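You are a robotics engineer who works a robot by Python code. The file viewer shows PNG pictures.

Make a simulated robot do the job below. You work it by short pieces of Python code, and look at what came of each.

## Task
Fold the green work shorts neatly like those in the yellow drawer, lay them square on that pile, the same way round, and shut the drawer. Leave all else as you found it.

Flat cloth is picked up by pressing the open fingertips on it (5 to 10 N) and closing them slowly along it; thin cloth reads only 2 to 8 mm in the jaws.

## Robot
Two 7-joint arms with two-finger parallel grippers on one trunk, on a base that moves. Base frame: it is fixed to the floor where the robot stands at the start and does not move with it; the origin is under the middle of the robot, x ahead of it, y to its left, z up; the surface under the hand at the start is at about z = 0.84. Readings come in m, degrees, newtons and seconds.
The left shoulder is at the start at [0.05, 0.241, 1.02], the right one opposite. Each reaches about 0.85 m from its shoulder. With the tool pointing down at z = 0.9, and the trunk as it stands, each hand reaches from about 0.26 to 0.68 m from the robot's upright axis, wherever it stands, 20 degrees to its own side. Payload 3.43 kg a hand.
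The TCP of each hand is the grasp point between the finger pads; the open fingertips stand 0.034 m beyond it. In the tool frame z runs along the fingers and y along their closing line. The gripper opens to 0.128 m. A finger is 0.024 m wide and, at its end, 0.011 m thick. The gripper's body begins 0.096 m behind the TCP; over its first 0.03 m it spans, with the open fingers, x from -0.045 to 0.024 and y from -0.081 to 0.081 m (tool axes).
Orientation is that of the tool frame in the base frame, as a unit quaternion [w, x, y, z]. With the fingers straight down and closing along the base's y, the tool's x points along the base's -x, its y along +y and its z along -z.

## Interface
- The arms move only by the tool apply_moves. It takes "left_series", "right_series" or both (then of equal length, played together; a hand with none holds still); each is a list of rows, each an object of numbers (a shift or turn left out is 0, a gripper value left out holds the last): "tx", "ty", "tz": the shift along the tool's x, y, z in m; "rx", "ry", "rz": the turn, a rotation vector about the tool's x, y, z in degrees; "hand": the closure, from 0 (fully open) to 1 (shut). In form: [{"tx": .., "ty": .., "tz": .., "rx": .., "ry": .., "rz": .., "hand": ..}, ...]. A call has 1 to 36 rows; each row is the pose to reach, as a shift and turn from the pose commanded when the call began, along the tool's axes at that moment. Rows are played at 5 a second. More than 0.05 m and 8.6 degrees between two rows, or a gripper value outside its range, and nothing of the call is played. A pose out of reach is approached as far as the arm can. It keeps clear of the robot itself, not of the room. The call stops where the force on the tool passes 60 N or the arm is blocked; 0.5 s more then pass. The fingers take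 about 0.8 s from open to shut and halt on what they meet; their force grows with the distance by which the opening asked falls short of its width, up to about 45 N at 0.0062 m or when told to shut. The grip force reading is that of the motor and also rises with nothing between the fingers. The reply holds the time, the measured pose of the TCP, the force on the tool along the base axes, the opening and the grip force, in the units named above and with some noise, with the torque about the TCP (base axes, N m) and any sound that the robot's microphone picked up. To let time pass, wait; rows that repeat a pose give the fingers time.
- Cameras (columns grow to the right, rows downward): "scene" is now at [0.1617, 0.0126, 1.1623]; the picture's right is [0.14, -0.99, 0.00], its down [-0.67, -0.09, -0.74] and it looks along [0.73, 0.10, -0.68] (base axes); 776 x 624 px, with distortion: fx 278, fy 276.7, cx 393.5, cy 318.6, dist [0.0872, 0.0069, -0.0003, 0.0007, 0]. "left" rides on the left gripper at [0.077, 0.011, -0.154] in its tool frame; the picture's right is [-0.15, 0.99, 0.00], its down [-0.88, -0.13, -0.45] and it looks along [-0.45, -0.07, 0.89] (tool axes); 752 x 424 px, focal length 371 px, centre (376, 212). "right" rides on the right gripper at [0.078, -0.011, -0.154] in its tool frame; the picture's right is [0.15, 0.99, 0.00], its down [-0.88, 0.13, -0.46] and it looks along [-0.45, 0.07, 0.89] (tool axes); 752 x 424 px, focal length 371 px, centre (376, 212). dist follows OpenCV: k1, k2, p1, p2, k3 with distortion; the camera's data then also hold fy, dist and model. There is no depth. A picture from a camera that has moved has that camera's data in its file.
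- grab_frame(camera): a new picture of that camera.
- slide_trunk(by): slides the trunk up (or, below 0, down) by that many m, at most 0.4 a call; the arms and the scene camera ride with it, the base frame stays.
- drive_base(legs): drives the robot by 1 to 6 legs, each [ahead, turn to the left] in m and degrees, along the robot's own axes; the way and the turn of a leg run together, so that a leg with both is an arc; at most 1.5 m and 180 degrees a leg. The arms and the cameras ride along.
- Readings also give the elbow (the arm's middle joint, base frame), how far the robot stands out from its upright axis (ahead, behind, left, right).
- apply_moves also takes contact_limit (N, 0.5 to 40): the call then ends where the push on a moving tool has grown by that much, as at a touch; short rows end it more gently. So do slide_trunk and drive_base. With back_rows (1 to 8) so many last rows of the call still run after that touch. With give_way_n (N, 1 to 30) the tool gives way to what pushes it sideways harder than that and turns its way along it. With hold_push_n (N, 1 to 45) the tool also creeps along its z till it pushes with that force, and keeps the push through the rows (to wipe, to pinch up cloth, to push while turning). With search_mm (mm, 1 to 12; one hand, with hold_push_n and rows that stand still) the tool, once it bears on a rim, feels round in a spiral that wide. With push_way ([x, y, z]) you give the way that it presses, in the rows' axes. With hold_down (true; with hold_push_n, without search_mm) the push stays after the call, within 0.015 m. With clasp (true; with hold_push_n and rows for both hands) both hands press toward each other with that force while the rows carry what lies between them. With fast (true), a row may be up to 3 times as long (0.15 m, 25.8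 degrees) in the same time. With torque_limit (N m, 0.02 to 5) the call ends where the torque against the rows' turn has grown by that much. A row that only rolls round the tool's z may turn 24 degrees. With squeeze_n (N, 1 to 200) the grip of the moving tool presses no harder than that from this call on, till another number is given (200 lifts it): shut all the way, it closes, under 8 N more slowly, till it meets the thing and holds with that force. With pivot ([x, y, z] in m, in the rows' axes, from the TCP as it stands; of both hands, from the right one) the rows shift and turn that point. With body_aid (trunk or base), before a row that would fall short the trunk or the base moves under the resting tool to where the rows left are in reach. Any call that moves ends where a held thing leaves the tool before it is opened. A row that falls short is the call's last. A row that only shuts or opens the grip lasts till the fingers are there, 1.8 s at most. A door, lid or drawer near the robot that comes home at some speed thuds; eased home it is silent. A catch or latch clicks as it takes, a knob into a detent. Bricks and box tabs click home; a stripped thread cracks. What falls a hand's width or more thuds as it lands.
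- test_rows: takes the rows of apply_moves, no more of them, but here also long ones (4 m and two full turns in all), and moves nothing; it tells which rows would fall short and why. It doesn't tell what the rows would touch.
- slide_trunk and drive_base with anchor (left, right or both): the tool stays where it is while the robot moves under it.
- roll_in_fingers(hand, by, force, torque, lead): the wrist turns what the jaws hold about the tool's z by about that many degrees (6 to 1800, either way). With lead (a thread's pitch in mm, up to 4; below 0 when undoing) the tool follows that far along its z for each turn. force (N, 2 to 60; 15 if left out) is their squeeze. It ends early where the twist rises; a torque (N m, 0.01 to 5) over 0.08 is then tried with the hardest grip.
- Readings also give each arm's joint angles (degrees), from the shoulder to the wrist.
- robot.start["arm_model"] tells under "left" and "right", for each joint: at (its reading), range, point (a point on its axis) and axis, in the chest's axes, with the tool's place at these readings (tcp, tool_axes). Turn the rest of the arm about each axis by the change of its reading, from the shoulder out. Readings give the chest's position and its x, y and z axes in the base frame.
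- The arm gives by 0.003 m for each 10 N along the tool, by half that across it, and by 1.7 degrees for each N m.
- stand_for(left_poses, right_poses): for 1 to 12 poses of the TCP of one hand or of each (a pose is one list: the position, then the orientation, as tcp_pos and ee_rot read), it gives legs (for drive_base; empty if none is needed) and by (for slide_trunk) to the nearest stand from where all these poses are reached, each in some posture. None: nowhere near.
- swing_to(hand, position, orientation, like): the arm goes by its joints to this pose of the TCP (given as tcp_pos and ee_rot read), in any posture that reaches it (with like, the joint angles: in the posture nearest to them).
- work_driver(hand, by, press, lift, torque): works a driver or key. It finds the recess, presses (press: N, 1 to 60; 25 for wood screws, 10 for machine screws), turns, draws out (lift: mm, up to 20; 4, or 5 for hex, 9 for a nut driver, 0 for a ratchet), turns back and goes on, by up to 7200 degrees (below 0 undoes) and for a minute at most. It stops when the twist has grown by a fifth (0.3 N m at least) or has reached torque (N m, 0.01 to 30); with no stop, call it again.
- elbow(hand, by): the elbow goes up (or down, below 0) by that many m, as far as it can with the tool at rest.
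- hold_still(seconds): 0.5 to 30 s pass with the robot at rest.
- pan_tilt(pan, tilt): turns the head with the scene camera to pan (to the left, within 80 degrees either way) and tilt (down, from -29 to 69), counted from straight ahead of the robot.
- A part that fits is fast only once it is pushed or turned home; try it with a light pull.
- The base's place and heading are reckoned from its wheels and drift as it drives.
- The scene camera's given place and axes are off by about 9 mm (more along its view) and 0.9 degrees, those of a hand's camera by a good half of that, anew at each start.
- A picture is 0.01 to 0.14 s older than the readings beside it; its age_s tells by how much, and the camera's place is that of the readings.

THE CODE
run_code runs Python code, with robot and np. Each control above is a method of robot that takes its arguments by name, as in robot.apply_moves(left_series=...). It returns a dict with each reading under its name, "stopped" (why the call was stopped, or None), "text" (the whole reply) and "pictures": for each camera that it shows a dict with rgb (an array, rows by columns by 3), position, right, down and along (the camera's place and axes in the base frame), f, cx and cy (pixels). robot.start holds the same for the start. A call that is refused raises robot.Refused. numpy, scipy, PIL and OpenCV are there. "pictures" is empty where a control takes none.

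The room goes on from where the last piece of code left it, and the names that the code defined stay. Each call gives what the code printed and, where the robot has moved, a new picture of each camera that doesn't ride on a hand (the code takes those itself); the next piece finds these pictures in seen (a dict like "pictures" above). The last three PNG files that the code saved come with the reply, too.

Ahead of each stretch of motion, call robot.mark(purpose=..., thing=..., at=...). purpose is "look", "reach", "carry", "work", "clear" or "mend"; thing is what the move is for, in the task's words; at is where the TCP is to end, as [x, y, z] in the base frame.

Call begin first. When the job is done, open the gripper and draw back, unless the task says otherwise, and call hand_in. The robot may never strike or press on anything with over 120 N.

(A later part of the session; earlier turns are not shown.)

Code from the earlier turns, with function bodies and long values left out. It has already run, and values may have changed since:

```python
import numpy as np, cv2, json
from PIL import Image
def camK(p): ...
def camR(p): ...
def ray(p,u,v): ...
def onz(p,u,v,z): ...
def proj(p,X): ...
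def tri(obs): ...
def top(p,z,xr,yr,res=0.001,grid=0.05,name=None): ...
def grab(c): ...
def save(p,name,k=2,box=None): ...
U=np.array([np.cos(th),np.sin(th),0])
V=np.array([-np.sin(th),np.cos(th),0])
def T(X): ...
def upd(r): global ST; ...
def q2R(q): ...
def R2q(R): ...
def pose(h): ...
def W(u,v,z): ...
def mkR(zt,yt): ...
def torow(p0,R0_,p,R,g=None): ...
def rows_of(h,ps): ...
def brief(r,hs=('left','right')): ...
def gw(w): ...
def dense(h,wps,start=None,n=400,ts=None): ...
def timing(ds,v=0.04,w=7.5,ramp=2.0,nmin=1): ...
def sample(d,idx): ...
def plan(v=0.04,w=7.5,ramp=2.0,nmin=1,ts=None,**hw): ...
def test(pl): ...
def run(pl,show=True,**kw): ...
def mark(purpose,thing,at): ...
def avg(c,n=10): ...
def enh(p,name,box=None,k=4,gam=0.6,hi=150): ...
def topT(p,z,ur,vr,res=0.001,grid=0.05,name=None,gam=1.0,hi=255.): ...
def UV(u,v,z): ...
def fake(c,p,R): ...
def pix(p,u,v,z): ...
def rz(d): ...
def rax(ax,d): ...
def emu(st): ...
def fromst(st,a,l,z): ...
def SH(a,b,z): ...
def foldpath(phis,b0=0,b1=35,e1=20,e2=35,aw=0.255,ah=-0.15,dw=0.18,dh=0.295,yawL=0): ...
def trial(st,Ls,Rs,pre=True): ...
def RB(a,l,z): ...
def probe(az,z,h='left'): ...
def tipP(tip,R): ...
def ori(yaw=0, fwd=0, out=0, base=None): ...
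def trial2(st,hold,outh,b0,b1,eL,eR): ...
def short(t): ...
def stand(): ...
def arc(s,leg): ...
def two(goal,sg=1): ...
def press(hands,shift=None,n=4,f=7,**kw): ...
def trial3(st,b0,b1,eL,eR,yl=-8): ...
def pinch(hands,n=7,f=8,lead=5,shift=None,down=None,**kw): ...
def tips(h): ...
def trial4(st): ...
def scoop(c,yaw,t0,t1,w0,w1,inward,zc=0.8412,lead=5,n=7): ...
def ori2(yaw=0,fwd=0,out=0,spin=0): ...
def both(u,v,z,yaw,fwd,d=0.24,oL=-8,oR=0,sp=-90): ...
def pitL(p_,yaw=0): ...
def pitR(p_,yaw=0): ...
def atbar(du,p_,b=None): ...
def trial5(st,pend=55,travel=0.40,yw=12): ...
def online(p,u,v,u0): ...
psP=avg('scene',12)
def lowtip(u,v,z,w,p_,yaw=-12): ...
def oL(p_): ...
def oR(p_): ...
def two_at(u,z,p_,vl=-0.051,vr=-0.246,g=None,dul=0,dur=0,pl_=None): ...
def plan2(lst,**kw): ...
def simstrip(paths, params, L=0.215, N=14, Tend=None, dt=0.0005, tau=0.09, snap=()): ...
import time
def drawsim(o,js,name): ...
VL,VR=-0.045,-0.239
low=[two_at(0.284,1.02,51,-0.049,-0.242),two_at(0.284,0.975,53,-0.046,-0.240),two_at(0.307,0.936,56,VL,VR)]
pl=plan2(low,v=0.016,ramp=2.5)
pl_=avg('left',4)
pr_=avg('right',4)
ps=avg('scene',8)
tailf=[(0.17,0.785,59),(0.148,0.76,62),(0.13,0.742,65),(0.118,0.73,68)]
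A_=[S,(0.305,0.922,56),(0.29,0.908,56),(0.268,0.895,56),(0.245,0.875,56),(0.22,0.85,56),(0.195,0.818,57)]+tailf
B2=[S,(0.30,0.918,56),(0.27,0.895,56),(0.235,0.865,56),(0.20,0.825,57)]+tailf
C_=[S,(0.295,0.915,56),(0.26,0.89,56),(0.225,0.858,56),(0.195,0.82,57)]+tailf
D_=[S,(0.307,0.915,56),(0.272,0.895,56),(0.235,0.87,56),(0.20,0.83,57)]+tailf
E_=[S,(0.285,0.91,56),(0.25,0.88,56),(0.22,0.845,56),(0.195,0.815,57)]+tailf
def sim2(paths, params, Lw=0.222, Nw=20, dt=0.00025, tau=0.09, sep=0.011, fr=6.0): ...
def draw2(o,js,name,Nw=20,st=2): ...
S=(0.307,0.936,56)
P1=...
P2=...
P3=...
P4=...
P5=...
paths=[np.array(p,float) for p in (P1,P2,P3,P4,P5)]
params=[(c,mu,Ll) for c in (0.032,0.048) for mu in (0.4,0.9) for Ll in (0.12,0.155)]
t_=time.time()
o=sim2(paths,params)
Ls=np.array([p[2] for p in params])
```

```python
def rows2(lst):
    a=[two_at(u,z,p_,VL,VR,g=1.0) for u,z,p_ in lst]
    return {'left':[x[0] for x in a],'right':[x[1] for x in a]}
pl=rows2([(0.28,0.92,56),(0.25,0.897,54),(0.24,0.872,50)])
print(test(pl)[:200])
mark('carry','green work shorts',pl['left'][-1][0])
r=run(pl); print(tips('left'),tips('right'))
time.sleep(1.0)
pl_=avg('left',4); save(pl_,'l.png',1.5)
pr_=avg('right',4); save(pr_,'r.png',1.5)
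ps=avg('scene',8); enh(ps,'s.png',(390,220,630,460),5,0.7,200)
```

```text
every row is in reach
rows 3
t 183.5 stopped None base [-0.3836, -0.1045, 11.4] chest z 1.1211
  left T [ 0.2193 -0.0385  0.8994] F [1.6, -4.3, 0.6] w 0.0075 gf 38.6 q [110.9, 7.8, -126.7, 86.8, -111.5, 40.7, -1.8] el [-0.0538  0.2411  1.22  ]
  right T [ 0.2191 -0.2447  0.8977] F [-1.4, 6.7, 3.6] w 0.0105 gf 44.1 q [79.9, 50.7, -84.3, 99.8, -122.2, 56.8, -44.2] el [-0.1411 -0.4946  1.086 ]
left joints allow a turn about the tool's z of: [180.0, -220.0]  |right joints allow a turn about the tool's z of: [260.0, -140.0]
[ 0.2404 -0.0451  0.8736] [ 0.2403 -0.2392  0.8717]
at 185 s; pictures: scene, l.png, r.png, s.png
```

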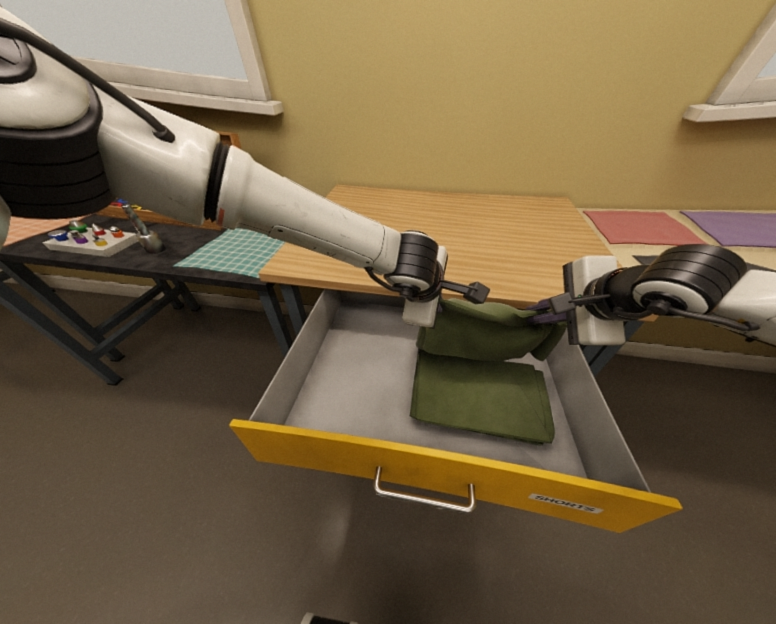

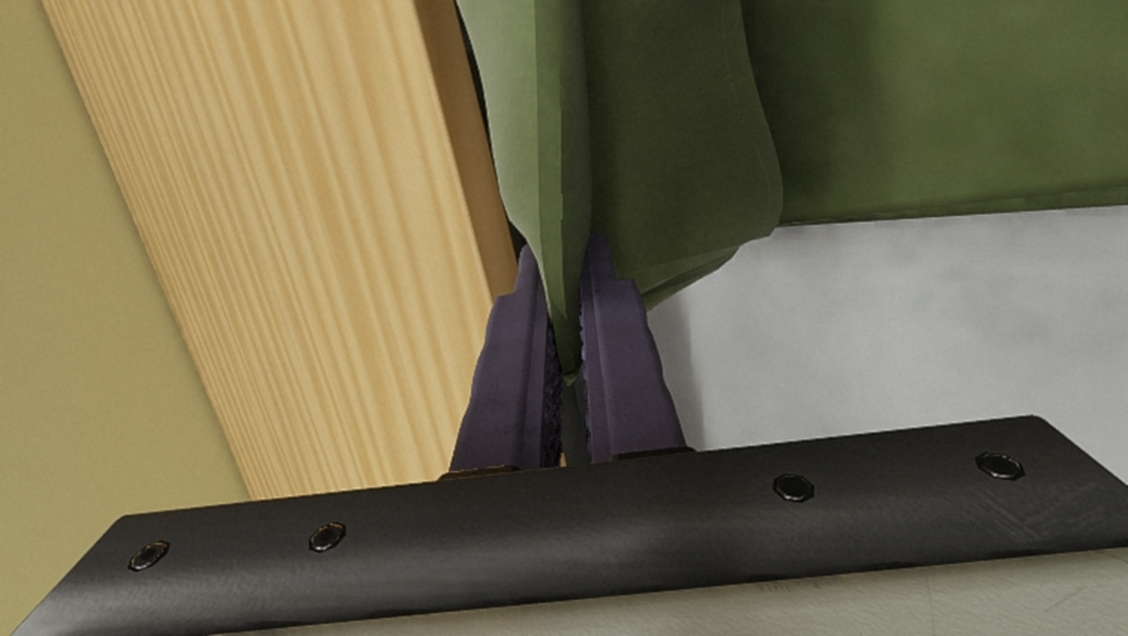

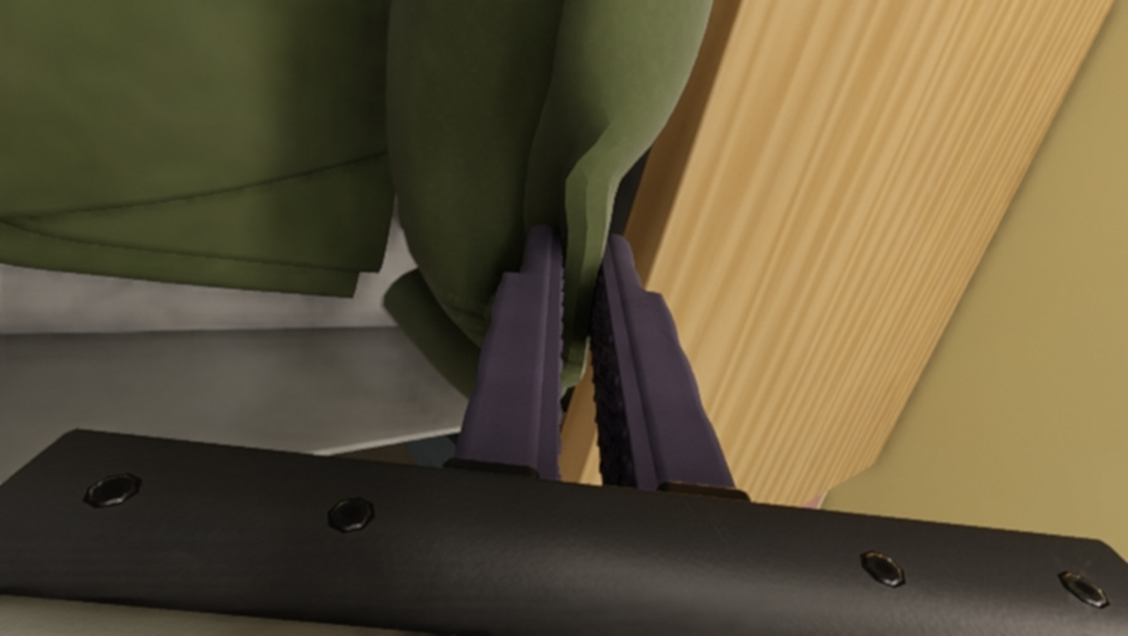

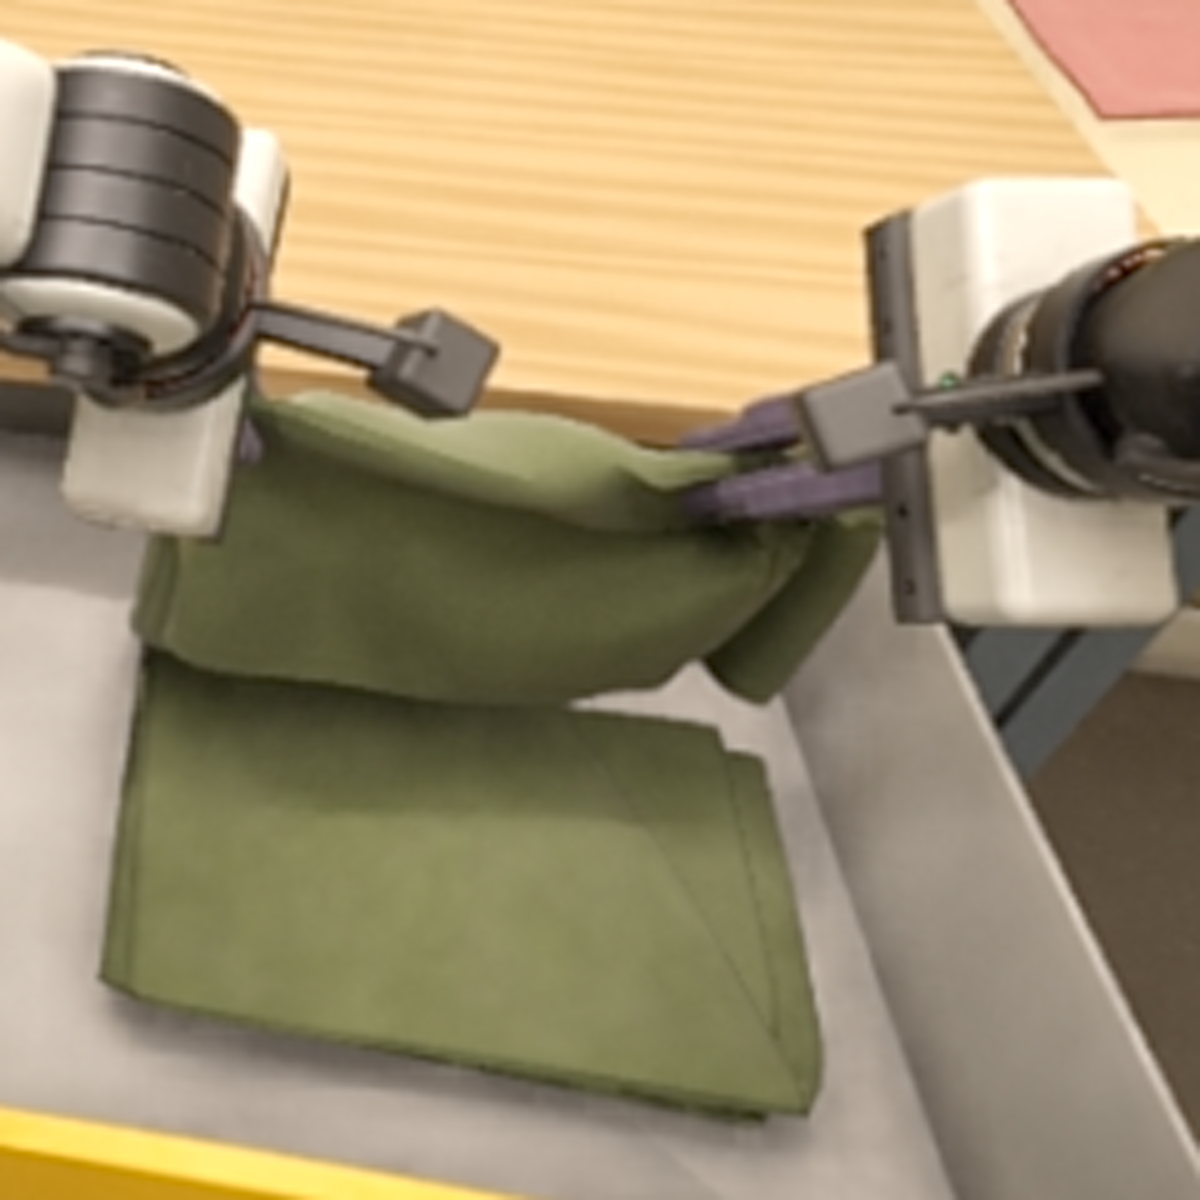

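```python
ps=avg('scene',16); enh(ps,'s.png',(400,300,500,380),12,0.6,150)
pl_=avg('left',10); enh(pl_,'l.png',(300,60,560,330),5,0.55,130)
pr_=avg('right',10); enh(pr_,'r.png',(200,0,460,300),4,0.55,130)
for n,o_ in (('far outer hem',[(ps,390+762/5,220+702/5),(pr_,256,201)]),('inner hem',[(ps,390+160/5,220+645/5),(pl_,514,157)]),('second',[(ps,390+133/5,220+628/5),(pl_,492,168)])):
    X,e=tri(o_); print(n,T(X),np.round(e,4))
```

```text
far outer hem [ 0.2606 -0.3183  0.7059] [0.0017 0.0017]
inner hem [ 0.2183 -0.0243  0.7467] [0.0023 0.0023]
second [ 0.2507 -0.0104  0.7206] [0.0028 0.0028]
at 185 s; pictures: s.png, l.png, r.png
```

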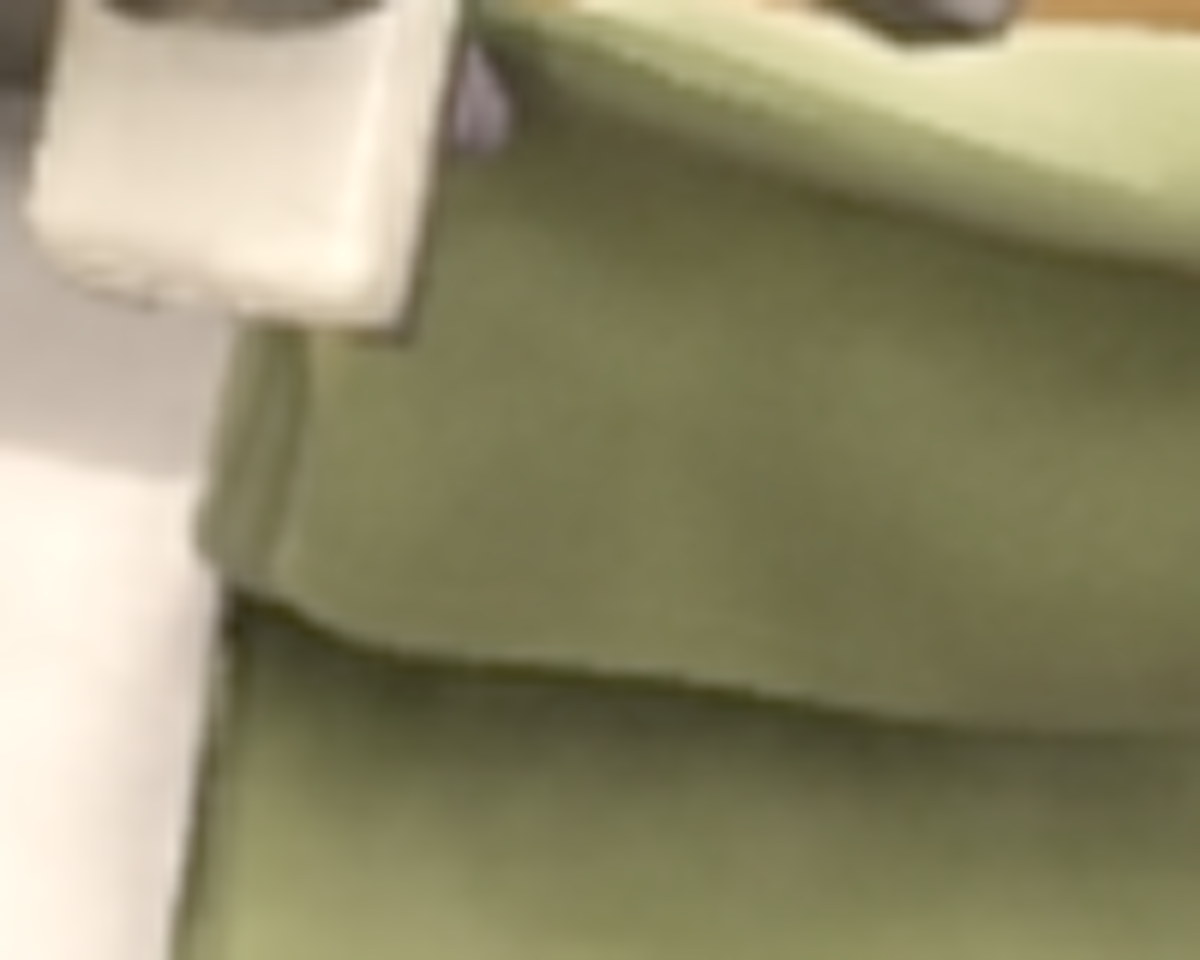

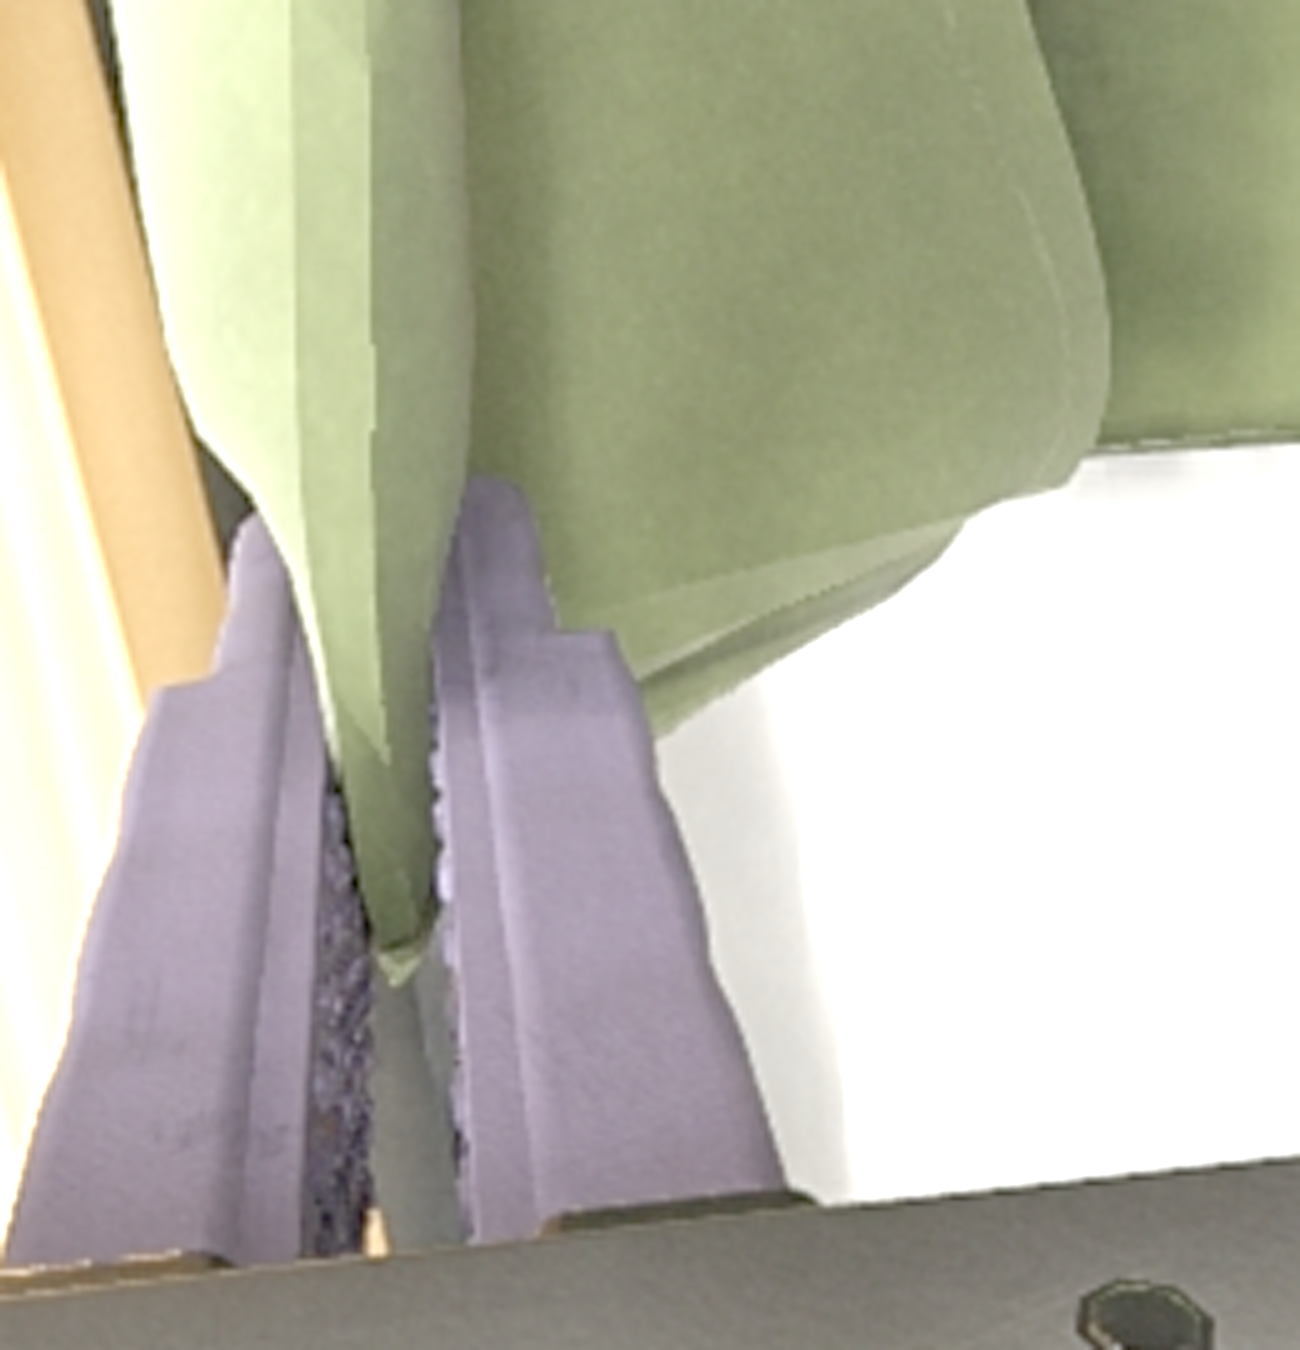

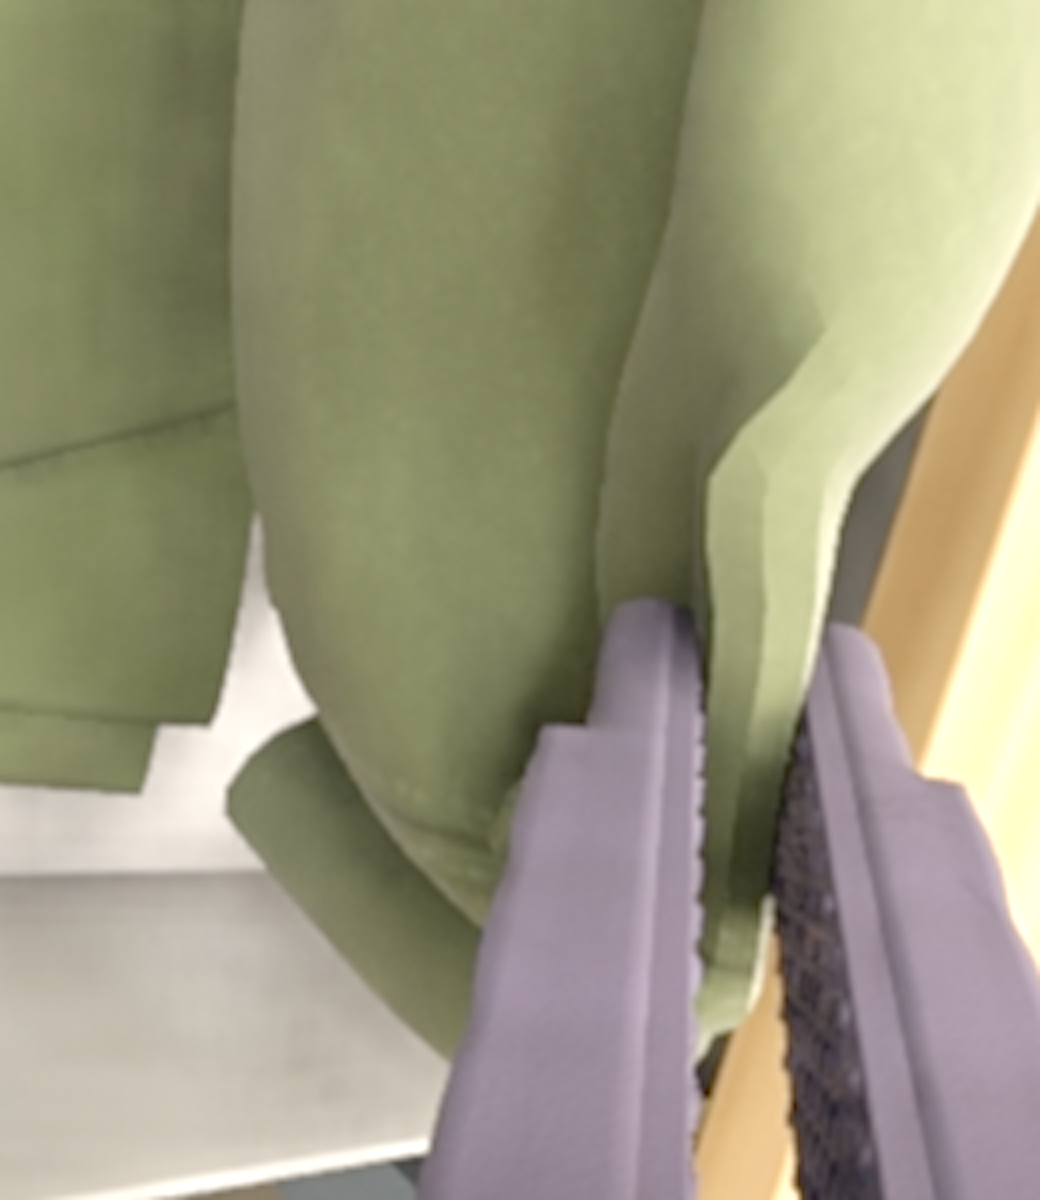

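```python
for (u,v) in ((480,180),(450,198),(431,208)):
    o_,d_=ray(pl_,u,v); o_=T(o_); d_=np.array([d_@U,d_@V,d_[2]]); print([np.round(o_+d_*(vv-o_[1])/d_[1],3).tolist() for vv in (-0.01,-0.018)])
pl=rows2([(0.236,0.856,47),(0.226,0.839,45),(0.208,0.822,44)])
print(test(pl)[:200])
mark('carry','green work shorts',pl['left'][-1][0])
r=run(pl); print(tips('left'),tips('right'))
time.sleep(0.7)
pl_=avg('left',6); enh(pl_,'l.png',(250,0,700,340),3,0.6,150)
pr_=avg('right',6); enh(pr_,'r.png',(100,0,520,340),3,0.6,150)
ps=avg('scene',10); enh(ps,'s.png',(390,270,630,460),6,0.65,180)
```

```text
[[0.247, -0.01, 0.748], [0.231, -0.018, 0.777]]
[[0.248, -0.01, 0.794], [0.232, -0.018, 0.818]]
[[0.25, -0.01, 0.815], [0.234, -0.018, 0.837]]
every row is in reach
rows 3
t 186.2 stopped None base [-0.3836, -0.1045, 11.4] chest z 1.1213
  left T [ 0.1843 -0.0383  0.8452] F [2.3, -2.2, 1.2] w 0.0075 gf 38.6 q [102.3, 9.5, -126.0, 96.2, -138.4, 49.2, 18.1] el [-0.0428  0.25    1.175 ]
  right T [ 0.1844 -0.244   0.8461] F [0.3, 7.2, 3.9] w 0.0105 gf 44.8 q [70.3, 55.2, -86.3, 109.5, -143.1, 51.8, -30.5] el [-0.1679 -0.5104  1.057 ]
left joints allow a turn about the tool's z of: [210.0, -200.0]  |right joints allow a turn about the tool's z of: [260.0, -180.0]
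[ 0.2078 -0.045   0.8216] [ 0.2083 -0.2389  0.8224]
at 186 s; pictures: scene, l.png, r.png, s.png
```

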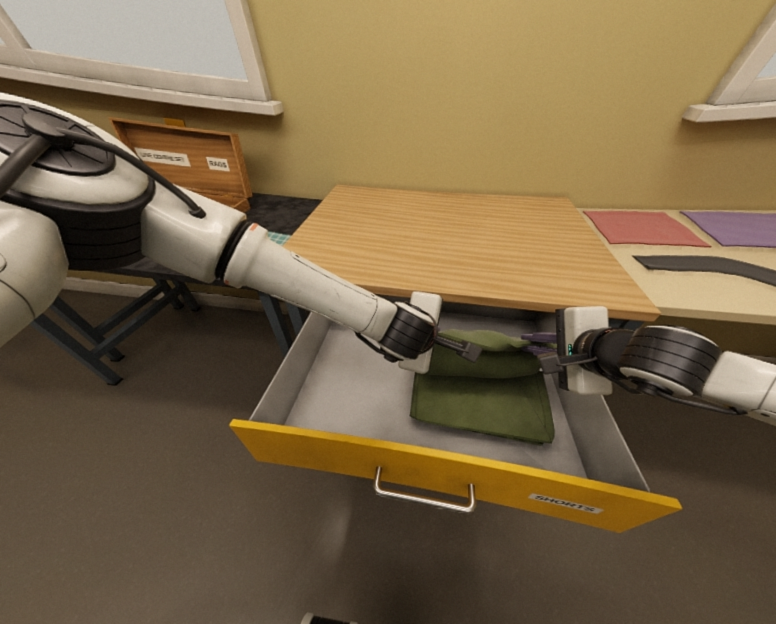

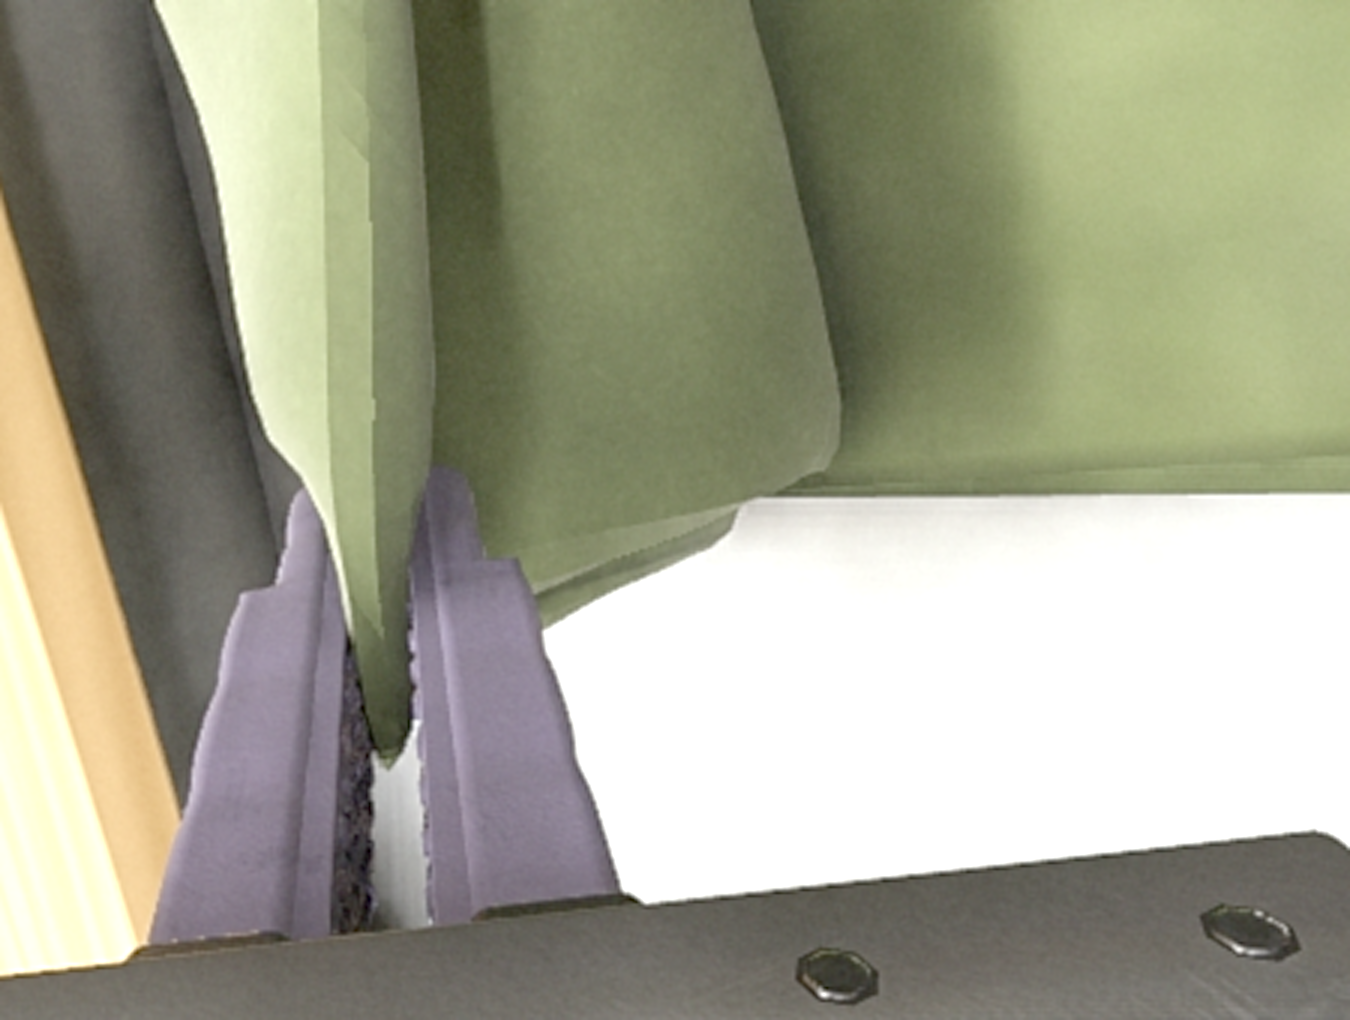

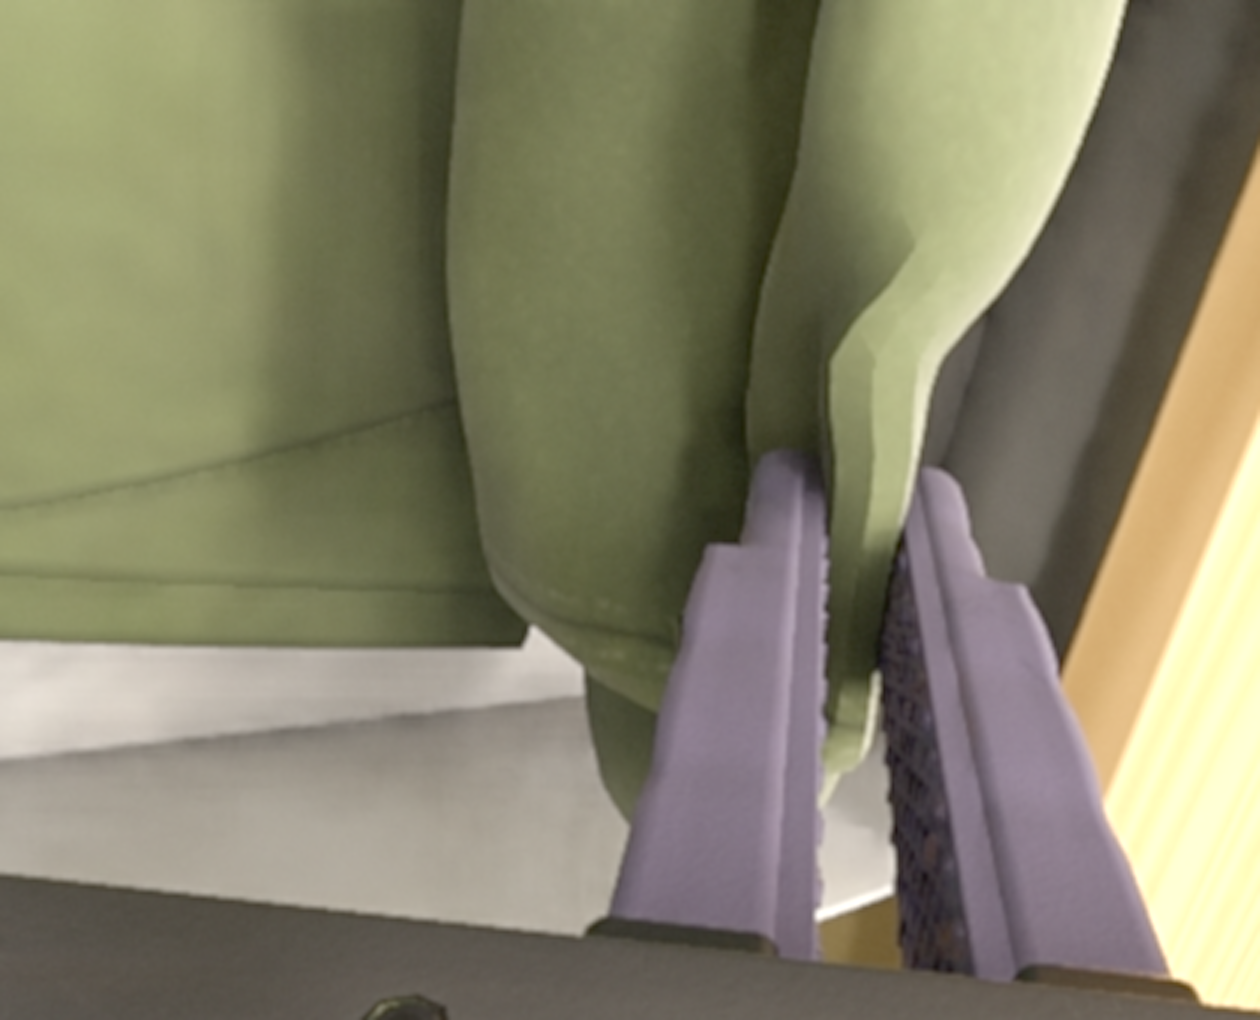

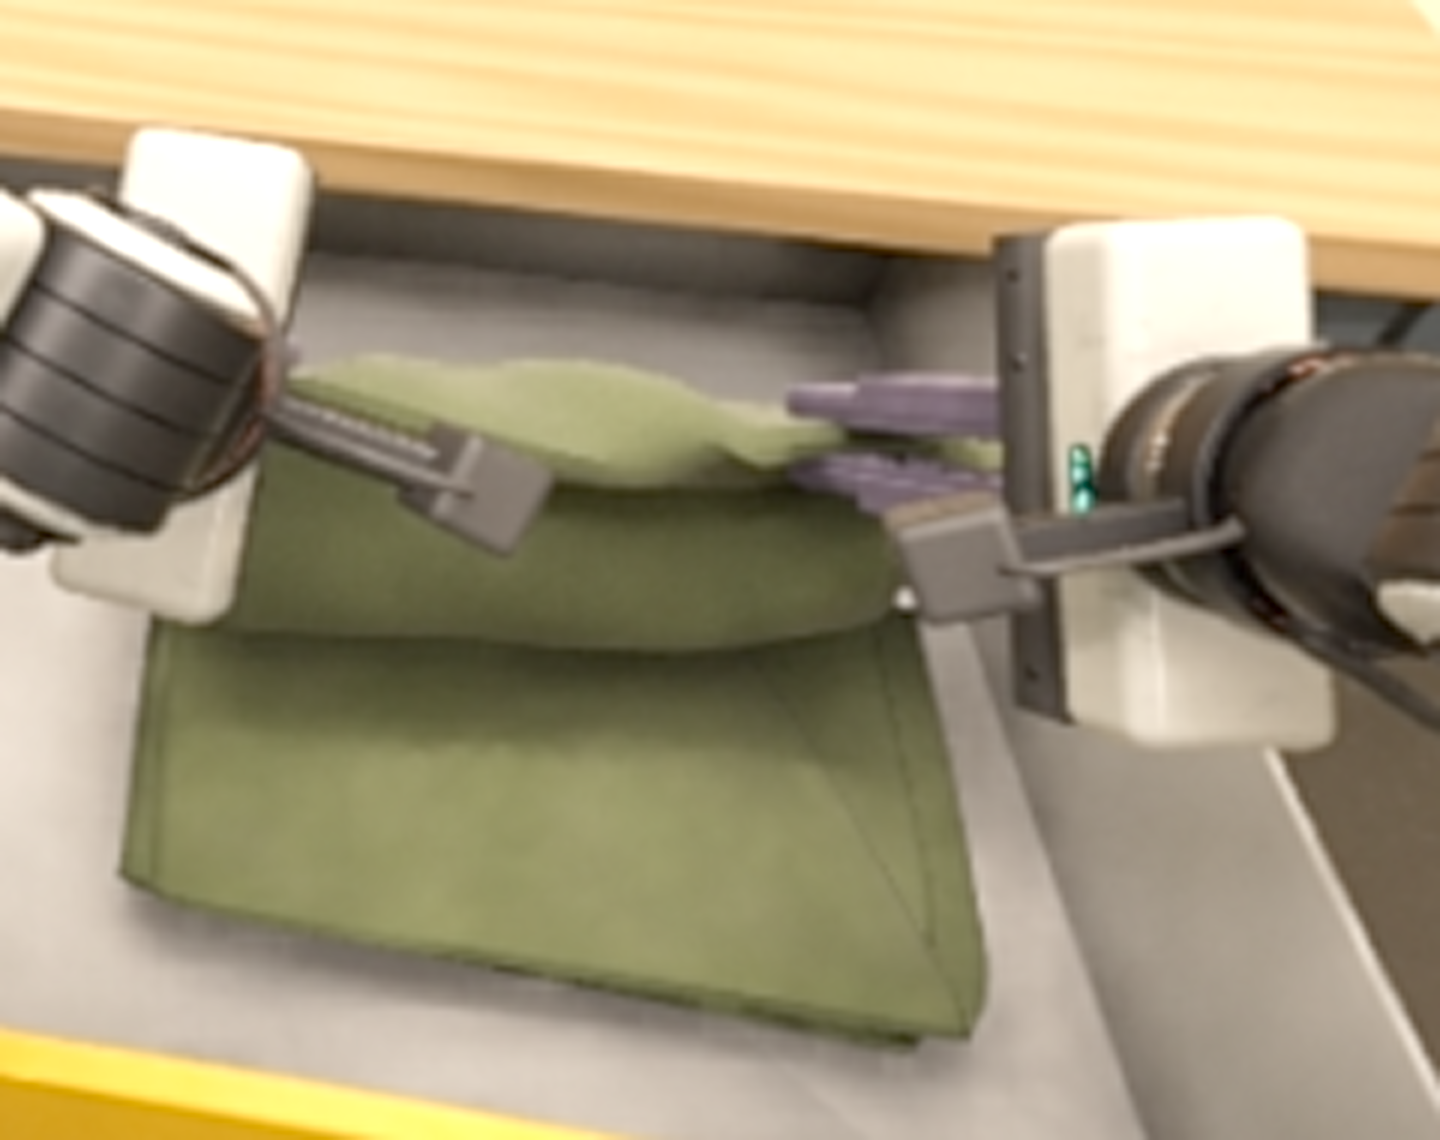

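```python
enh(psP,'s.png',(380,430,620,530),6,0.9,255)
print(T(psP['position']))
def edgeU(p,col,r0,r1):
    a=p['f32'][r0:r1,col]; y=(a[:,0]-a[:,2]); i=np.argmax(y>70); return r0+i-1+(70-y[i-1])/(y[i]-y[i-1])
for col in (360,440,520,600):
    v=edgeU(psP,col,420,520); print(col,round(v,1),T(onz(psP,col,v,0.813)),T(onz(psP,col,v,0.80)))
print('bar',T(onz(ps,425,500,0.723)))
print('right wall top',[np.round(T(onz(psP,u,v,0.80)),3).tolist() for u,v in ((572,334),(649,490))])
def clear(P,R,wallU=-0.03,wallz=0.813):
    pts=[R.apply([x,y,z])+P for x in(-0.045,0.024) for y in (-0.081,0.081) for z in np.linspace(-0.096,-0.175,17)]
    t=np.array([T(q) for q in pts]); du=t[:,0]-wallU; dz=t[:,2]-wallz
    return np.min(np.where((du>0)&(dz>0),np.maximum(du,dz),np.where(dz>0,dz,np.where(du>0,du,np.maximum(du,dz))))).round(3), t[:,1].min().round(3), t[:,2].min().round(3)
for u,z,p_ in ((0.185,0.795,45),(0.16,0.772,50),(0.135,0.752,57),(0.115,0.738,65),(0.105,0.732,70),(0.10,0.73,72),(0.10,0.725,75),(0.10,0.74,66)):
    a,b=two_at(u,z,p_,VL,VR); print((u,z,p_),clear(a[0],a[1]),clear(b[0],b[1]))
```

```text
[-0.2361 -0.0124  1.2638]
360 435.7 [-0.0374  0.0688  0.813 ] [-0.0316  0.0712  0.8   ]
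440 449.1 [-0.0408 -0.0597  0.813 ] [-0.0351 -0.061   0.8   ]
520 464.1 [-0.0437 -0.1764  0.813 ] [-0.0381 -0.1811  0.8   ]
600 480.7 [-0.0464 -0.279   0.813 ] [-0.0409 -0.2866  0.8   ]
bar [-0.0852 -0.0448  0.723 ]
right wall top [[0.265, -0.35, 0.8], [-0.041, -0.345, 0.8]]
(0.185, 0.795, 45) (np.float64(0.042), np.float64(-0.05), np.float64(0.825)) (np.float64(0.042), np.float64(-0.326), np.float64(0.829))
(0.16, 0.772, 50) (np.float64(0.028), np.float64(-0.05), np.float64(0.814)) (np.float64(0.028), np.float64(-0.326), np.float64(0.818))
(0.135, 0.752, 57) (np.float64(0.018), np.float64(-0.05), np.float64(0.81)) (np.float64(0.017), np.float64(-0.326), np.float64(0.814))
(0.115, 0.738, 65) (np.float64(0.015), np.float64(-0.05), np.float64(0.813)) (np.float64(0.014), np.float64(-0.326), np.float64(0.817))
(0.105, 0.732, 70) (np.float64(0.015), np.float64(-0.05), np.float64(0.817)) (np.float64(0.015), np.float64(-0.326), np.float64(0.821))
(0.1, 0.73, 72) (np.float64(0.017), np.float64(-0.05), np.float64(0.819)) (np.float64(0.017), np.float64(-0.326), np.float64(0.822))
(0.1, 0.725, 75) (np.float64(0.018), np.float64(-0.05), np.float64(0.82)) (np.float64(0.018), np.float64(-0.326), np.float64(0.823))
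(0.1, 0.74, 66) (np.float64(0.011), np.float64(-0.05), np.float64(0.818)) (np.float64(0.012), np.float64(-0.326), np.float64(0.821))
at 186 s; pictures: s.png
```

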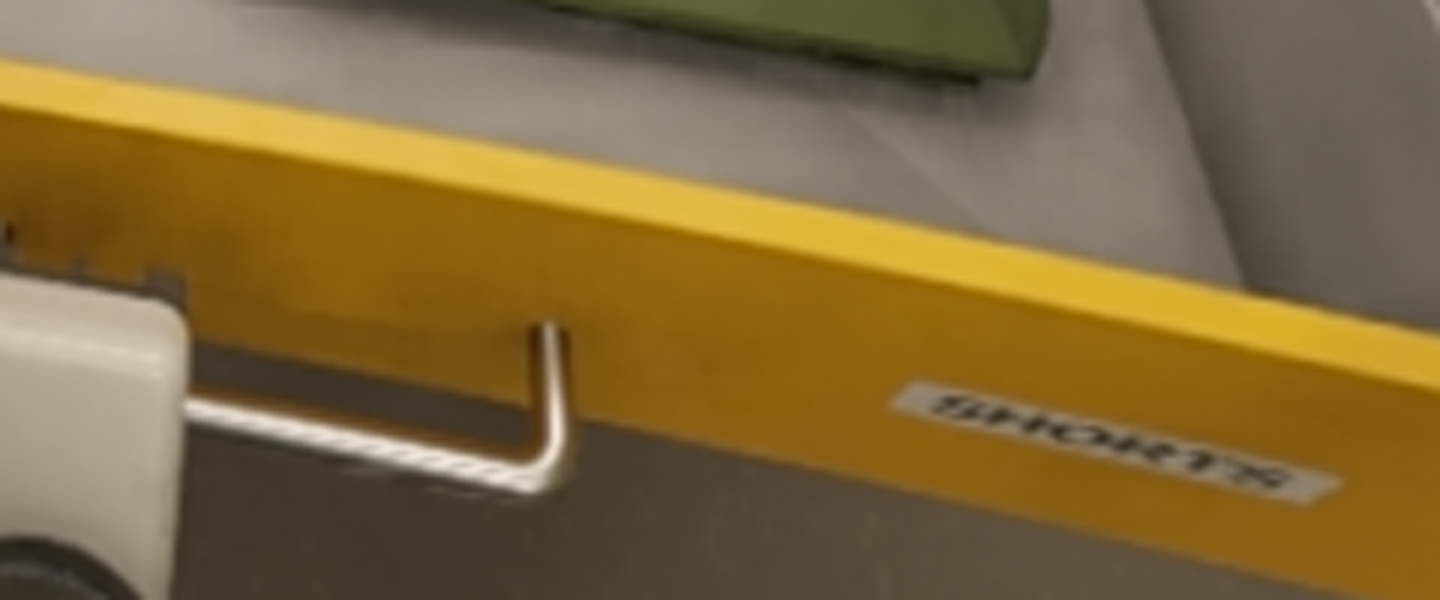

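```python
pl=rows2([(0.197,0.81,44),(0.18,0.792,45),(0.162,0.774,49),(0.145,0.759,53),(0.131,0.748,58),(0.121,0.741,61),(0.116,0.738,63)])
print(test(pl)[:200])
mark('carry','green work shorts',pl['left'][-1][0])
r=run(pl); print(tips('left'),tips('right'))
time.sleep(0.7)
pl_=avg('left',6); enh(pl_,'l.png',(100,0,700,340),2.4,0.6,170)
pr_=avg('right',6); enh(pr_,'r.png',(100,0,700,340),2.4,0.6,170)
ps=avg('scene',10); enh(ps,'s.png',(390,280,630,470),6,0.65,180)
```

```text
every row is in reach
rows 7
t 188.3 stopped None base [-0.3837, -0.1045, 11.4] chest z 1.1211
  left T [ 0.101  -0.0389  0.7685] F [1.8, -3.9, 1.4] w 0.0075 gf 38.6 q [98.0, 8.9, -127.1, 98.6, -123.3, 45.7, 13.2] el [-0.0393  0.2473  1.152 ]
  right T [ 0.1008 -0.2451  0.7683] F [1.1, 3.1, 2.5] w 0.0105 gf 44.2 q [67.8, 57.0, -90.6, 111.8, -128.7, 55.5, -34.7] el [-0.1782 -0.5155  1.051 ]
left joints allow a turn about the tool's z of: [200.0, -210.0]  |right joints allow a turn about the tool's z of: [260.0, -160.0]
[ 0.116  -0.0454  0.7387] [ 0.1159 -0.2396  0.7383]
at 188 s; pictures: scene, l.png, r.png, s.png
```

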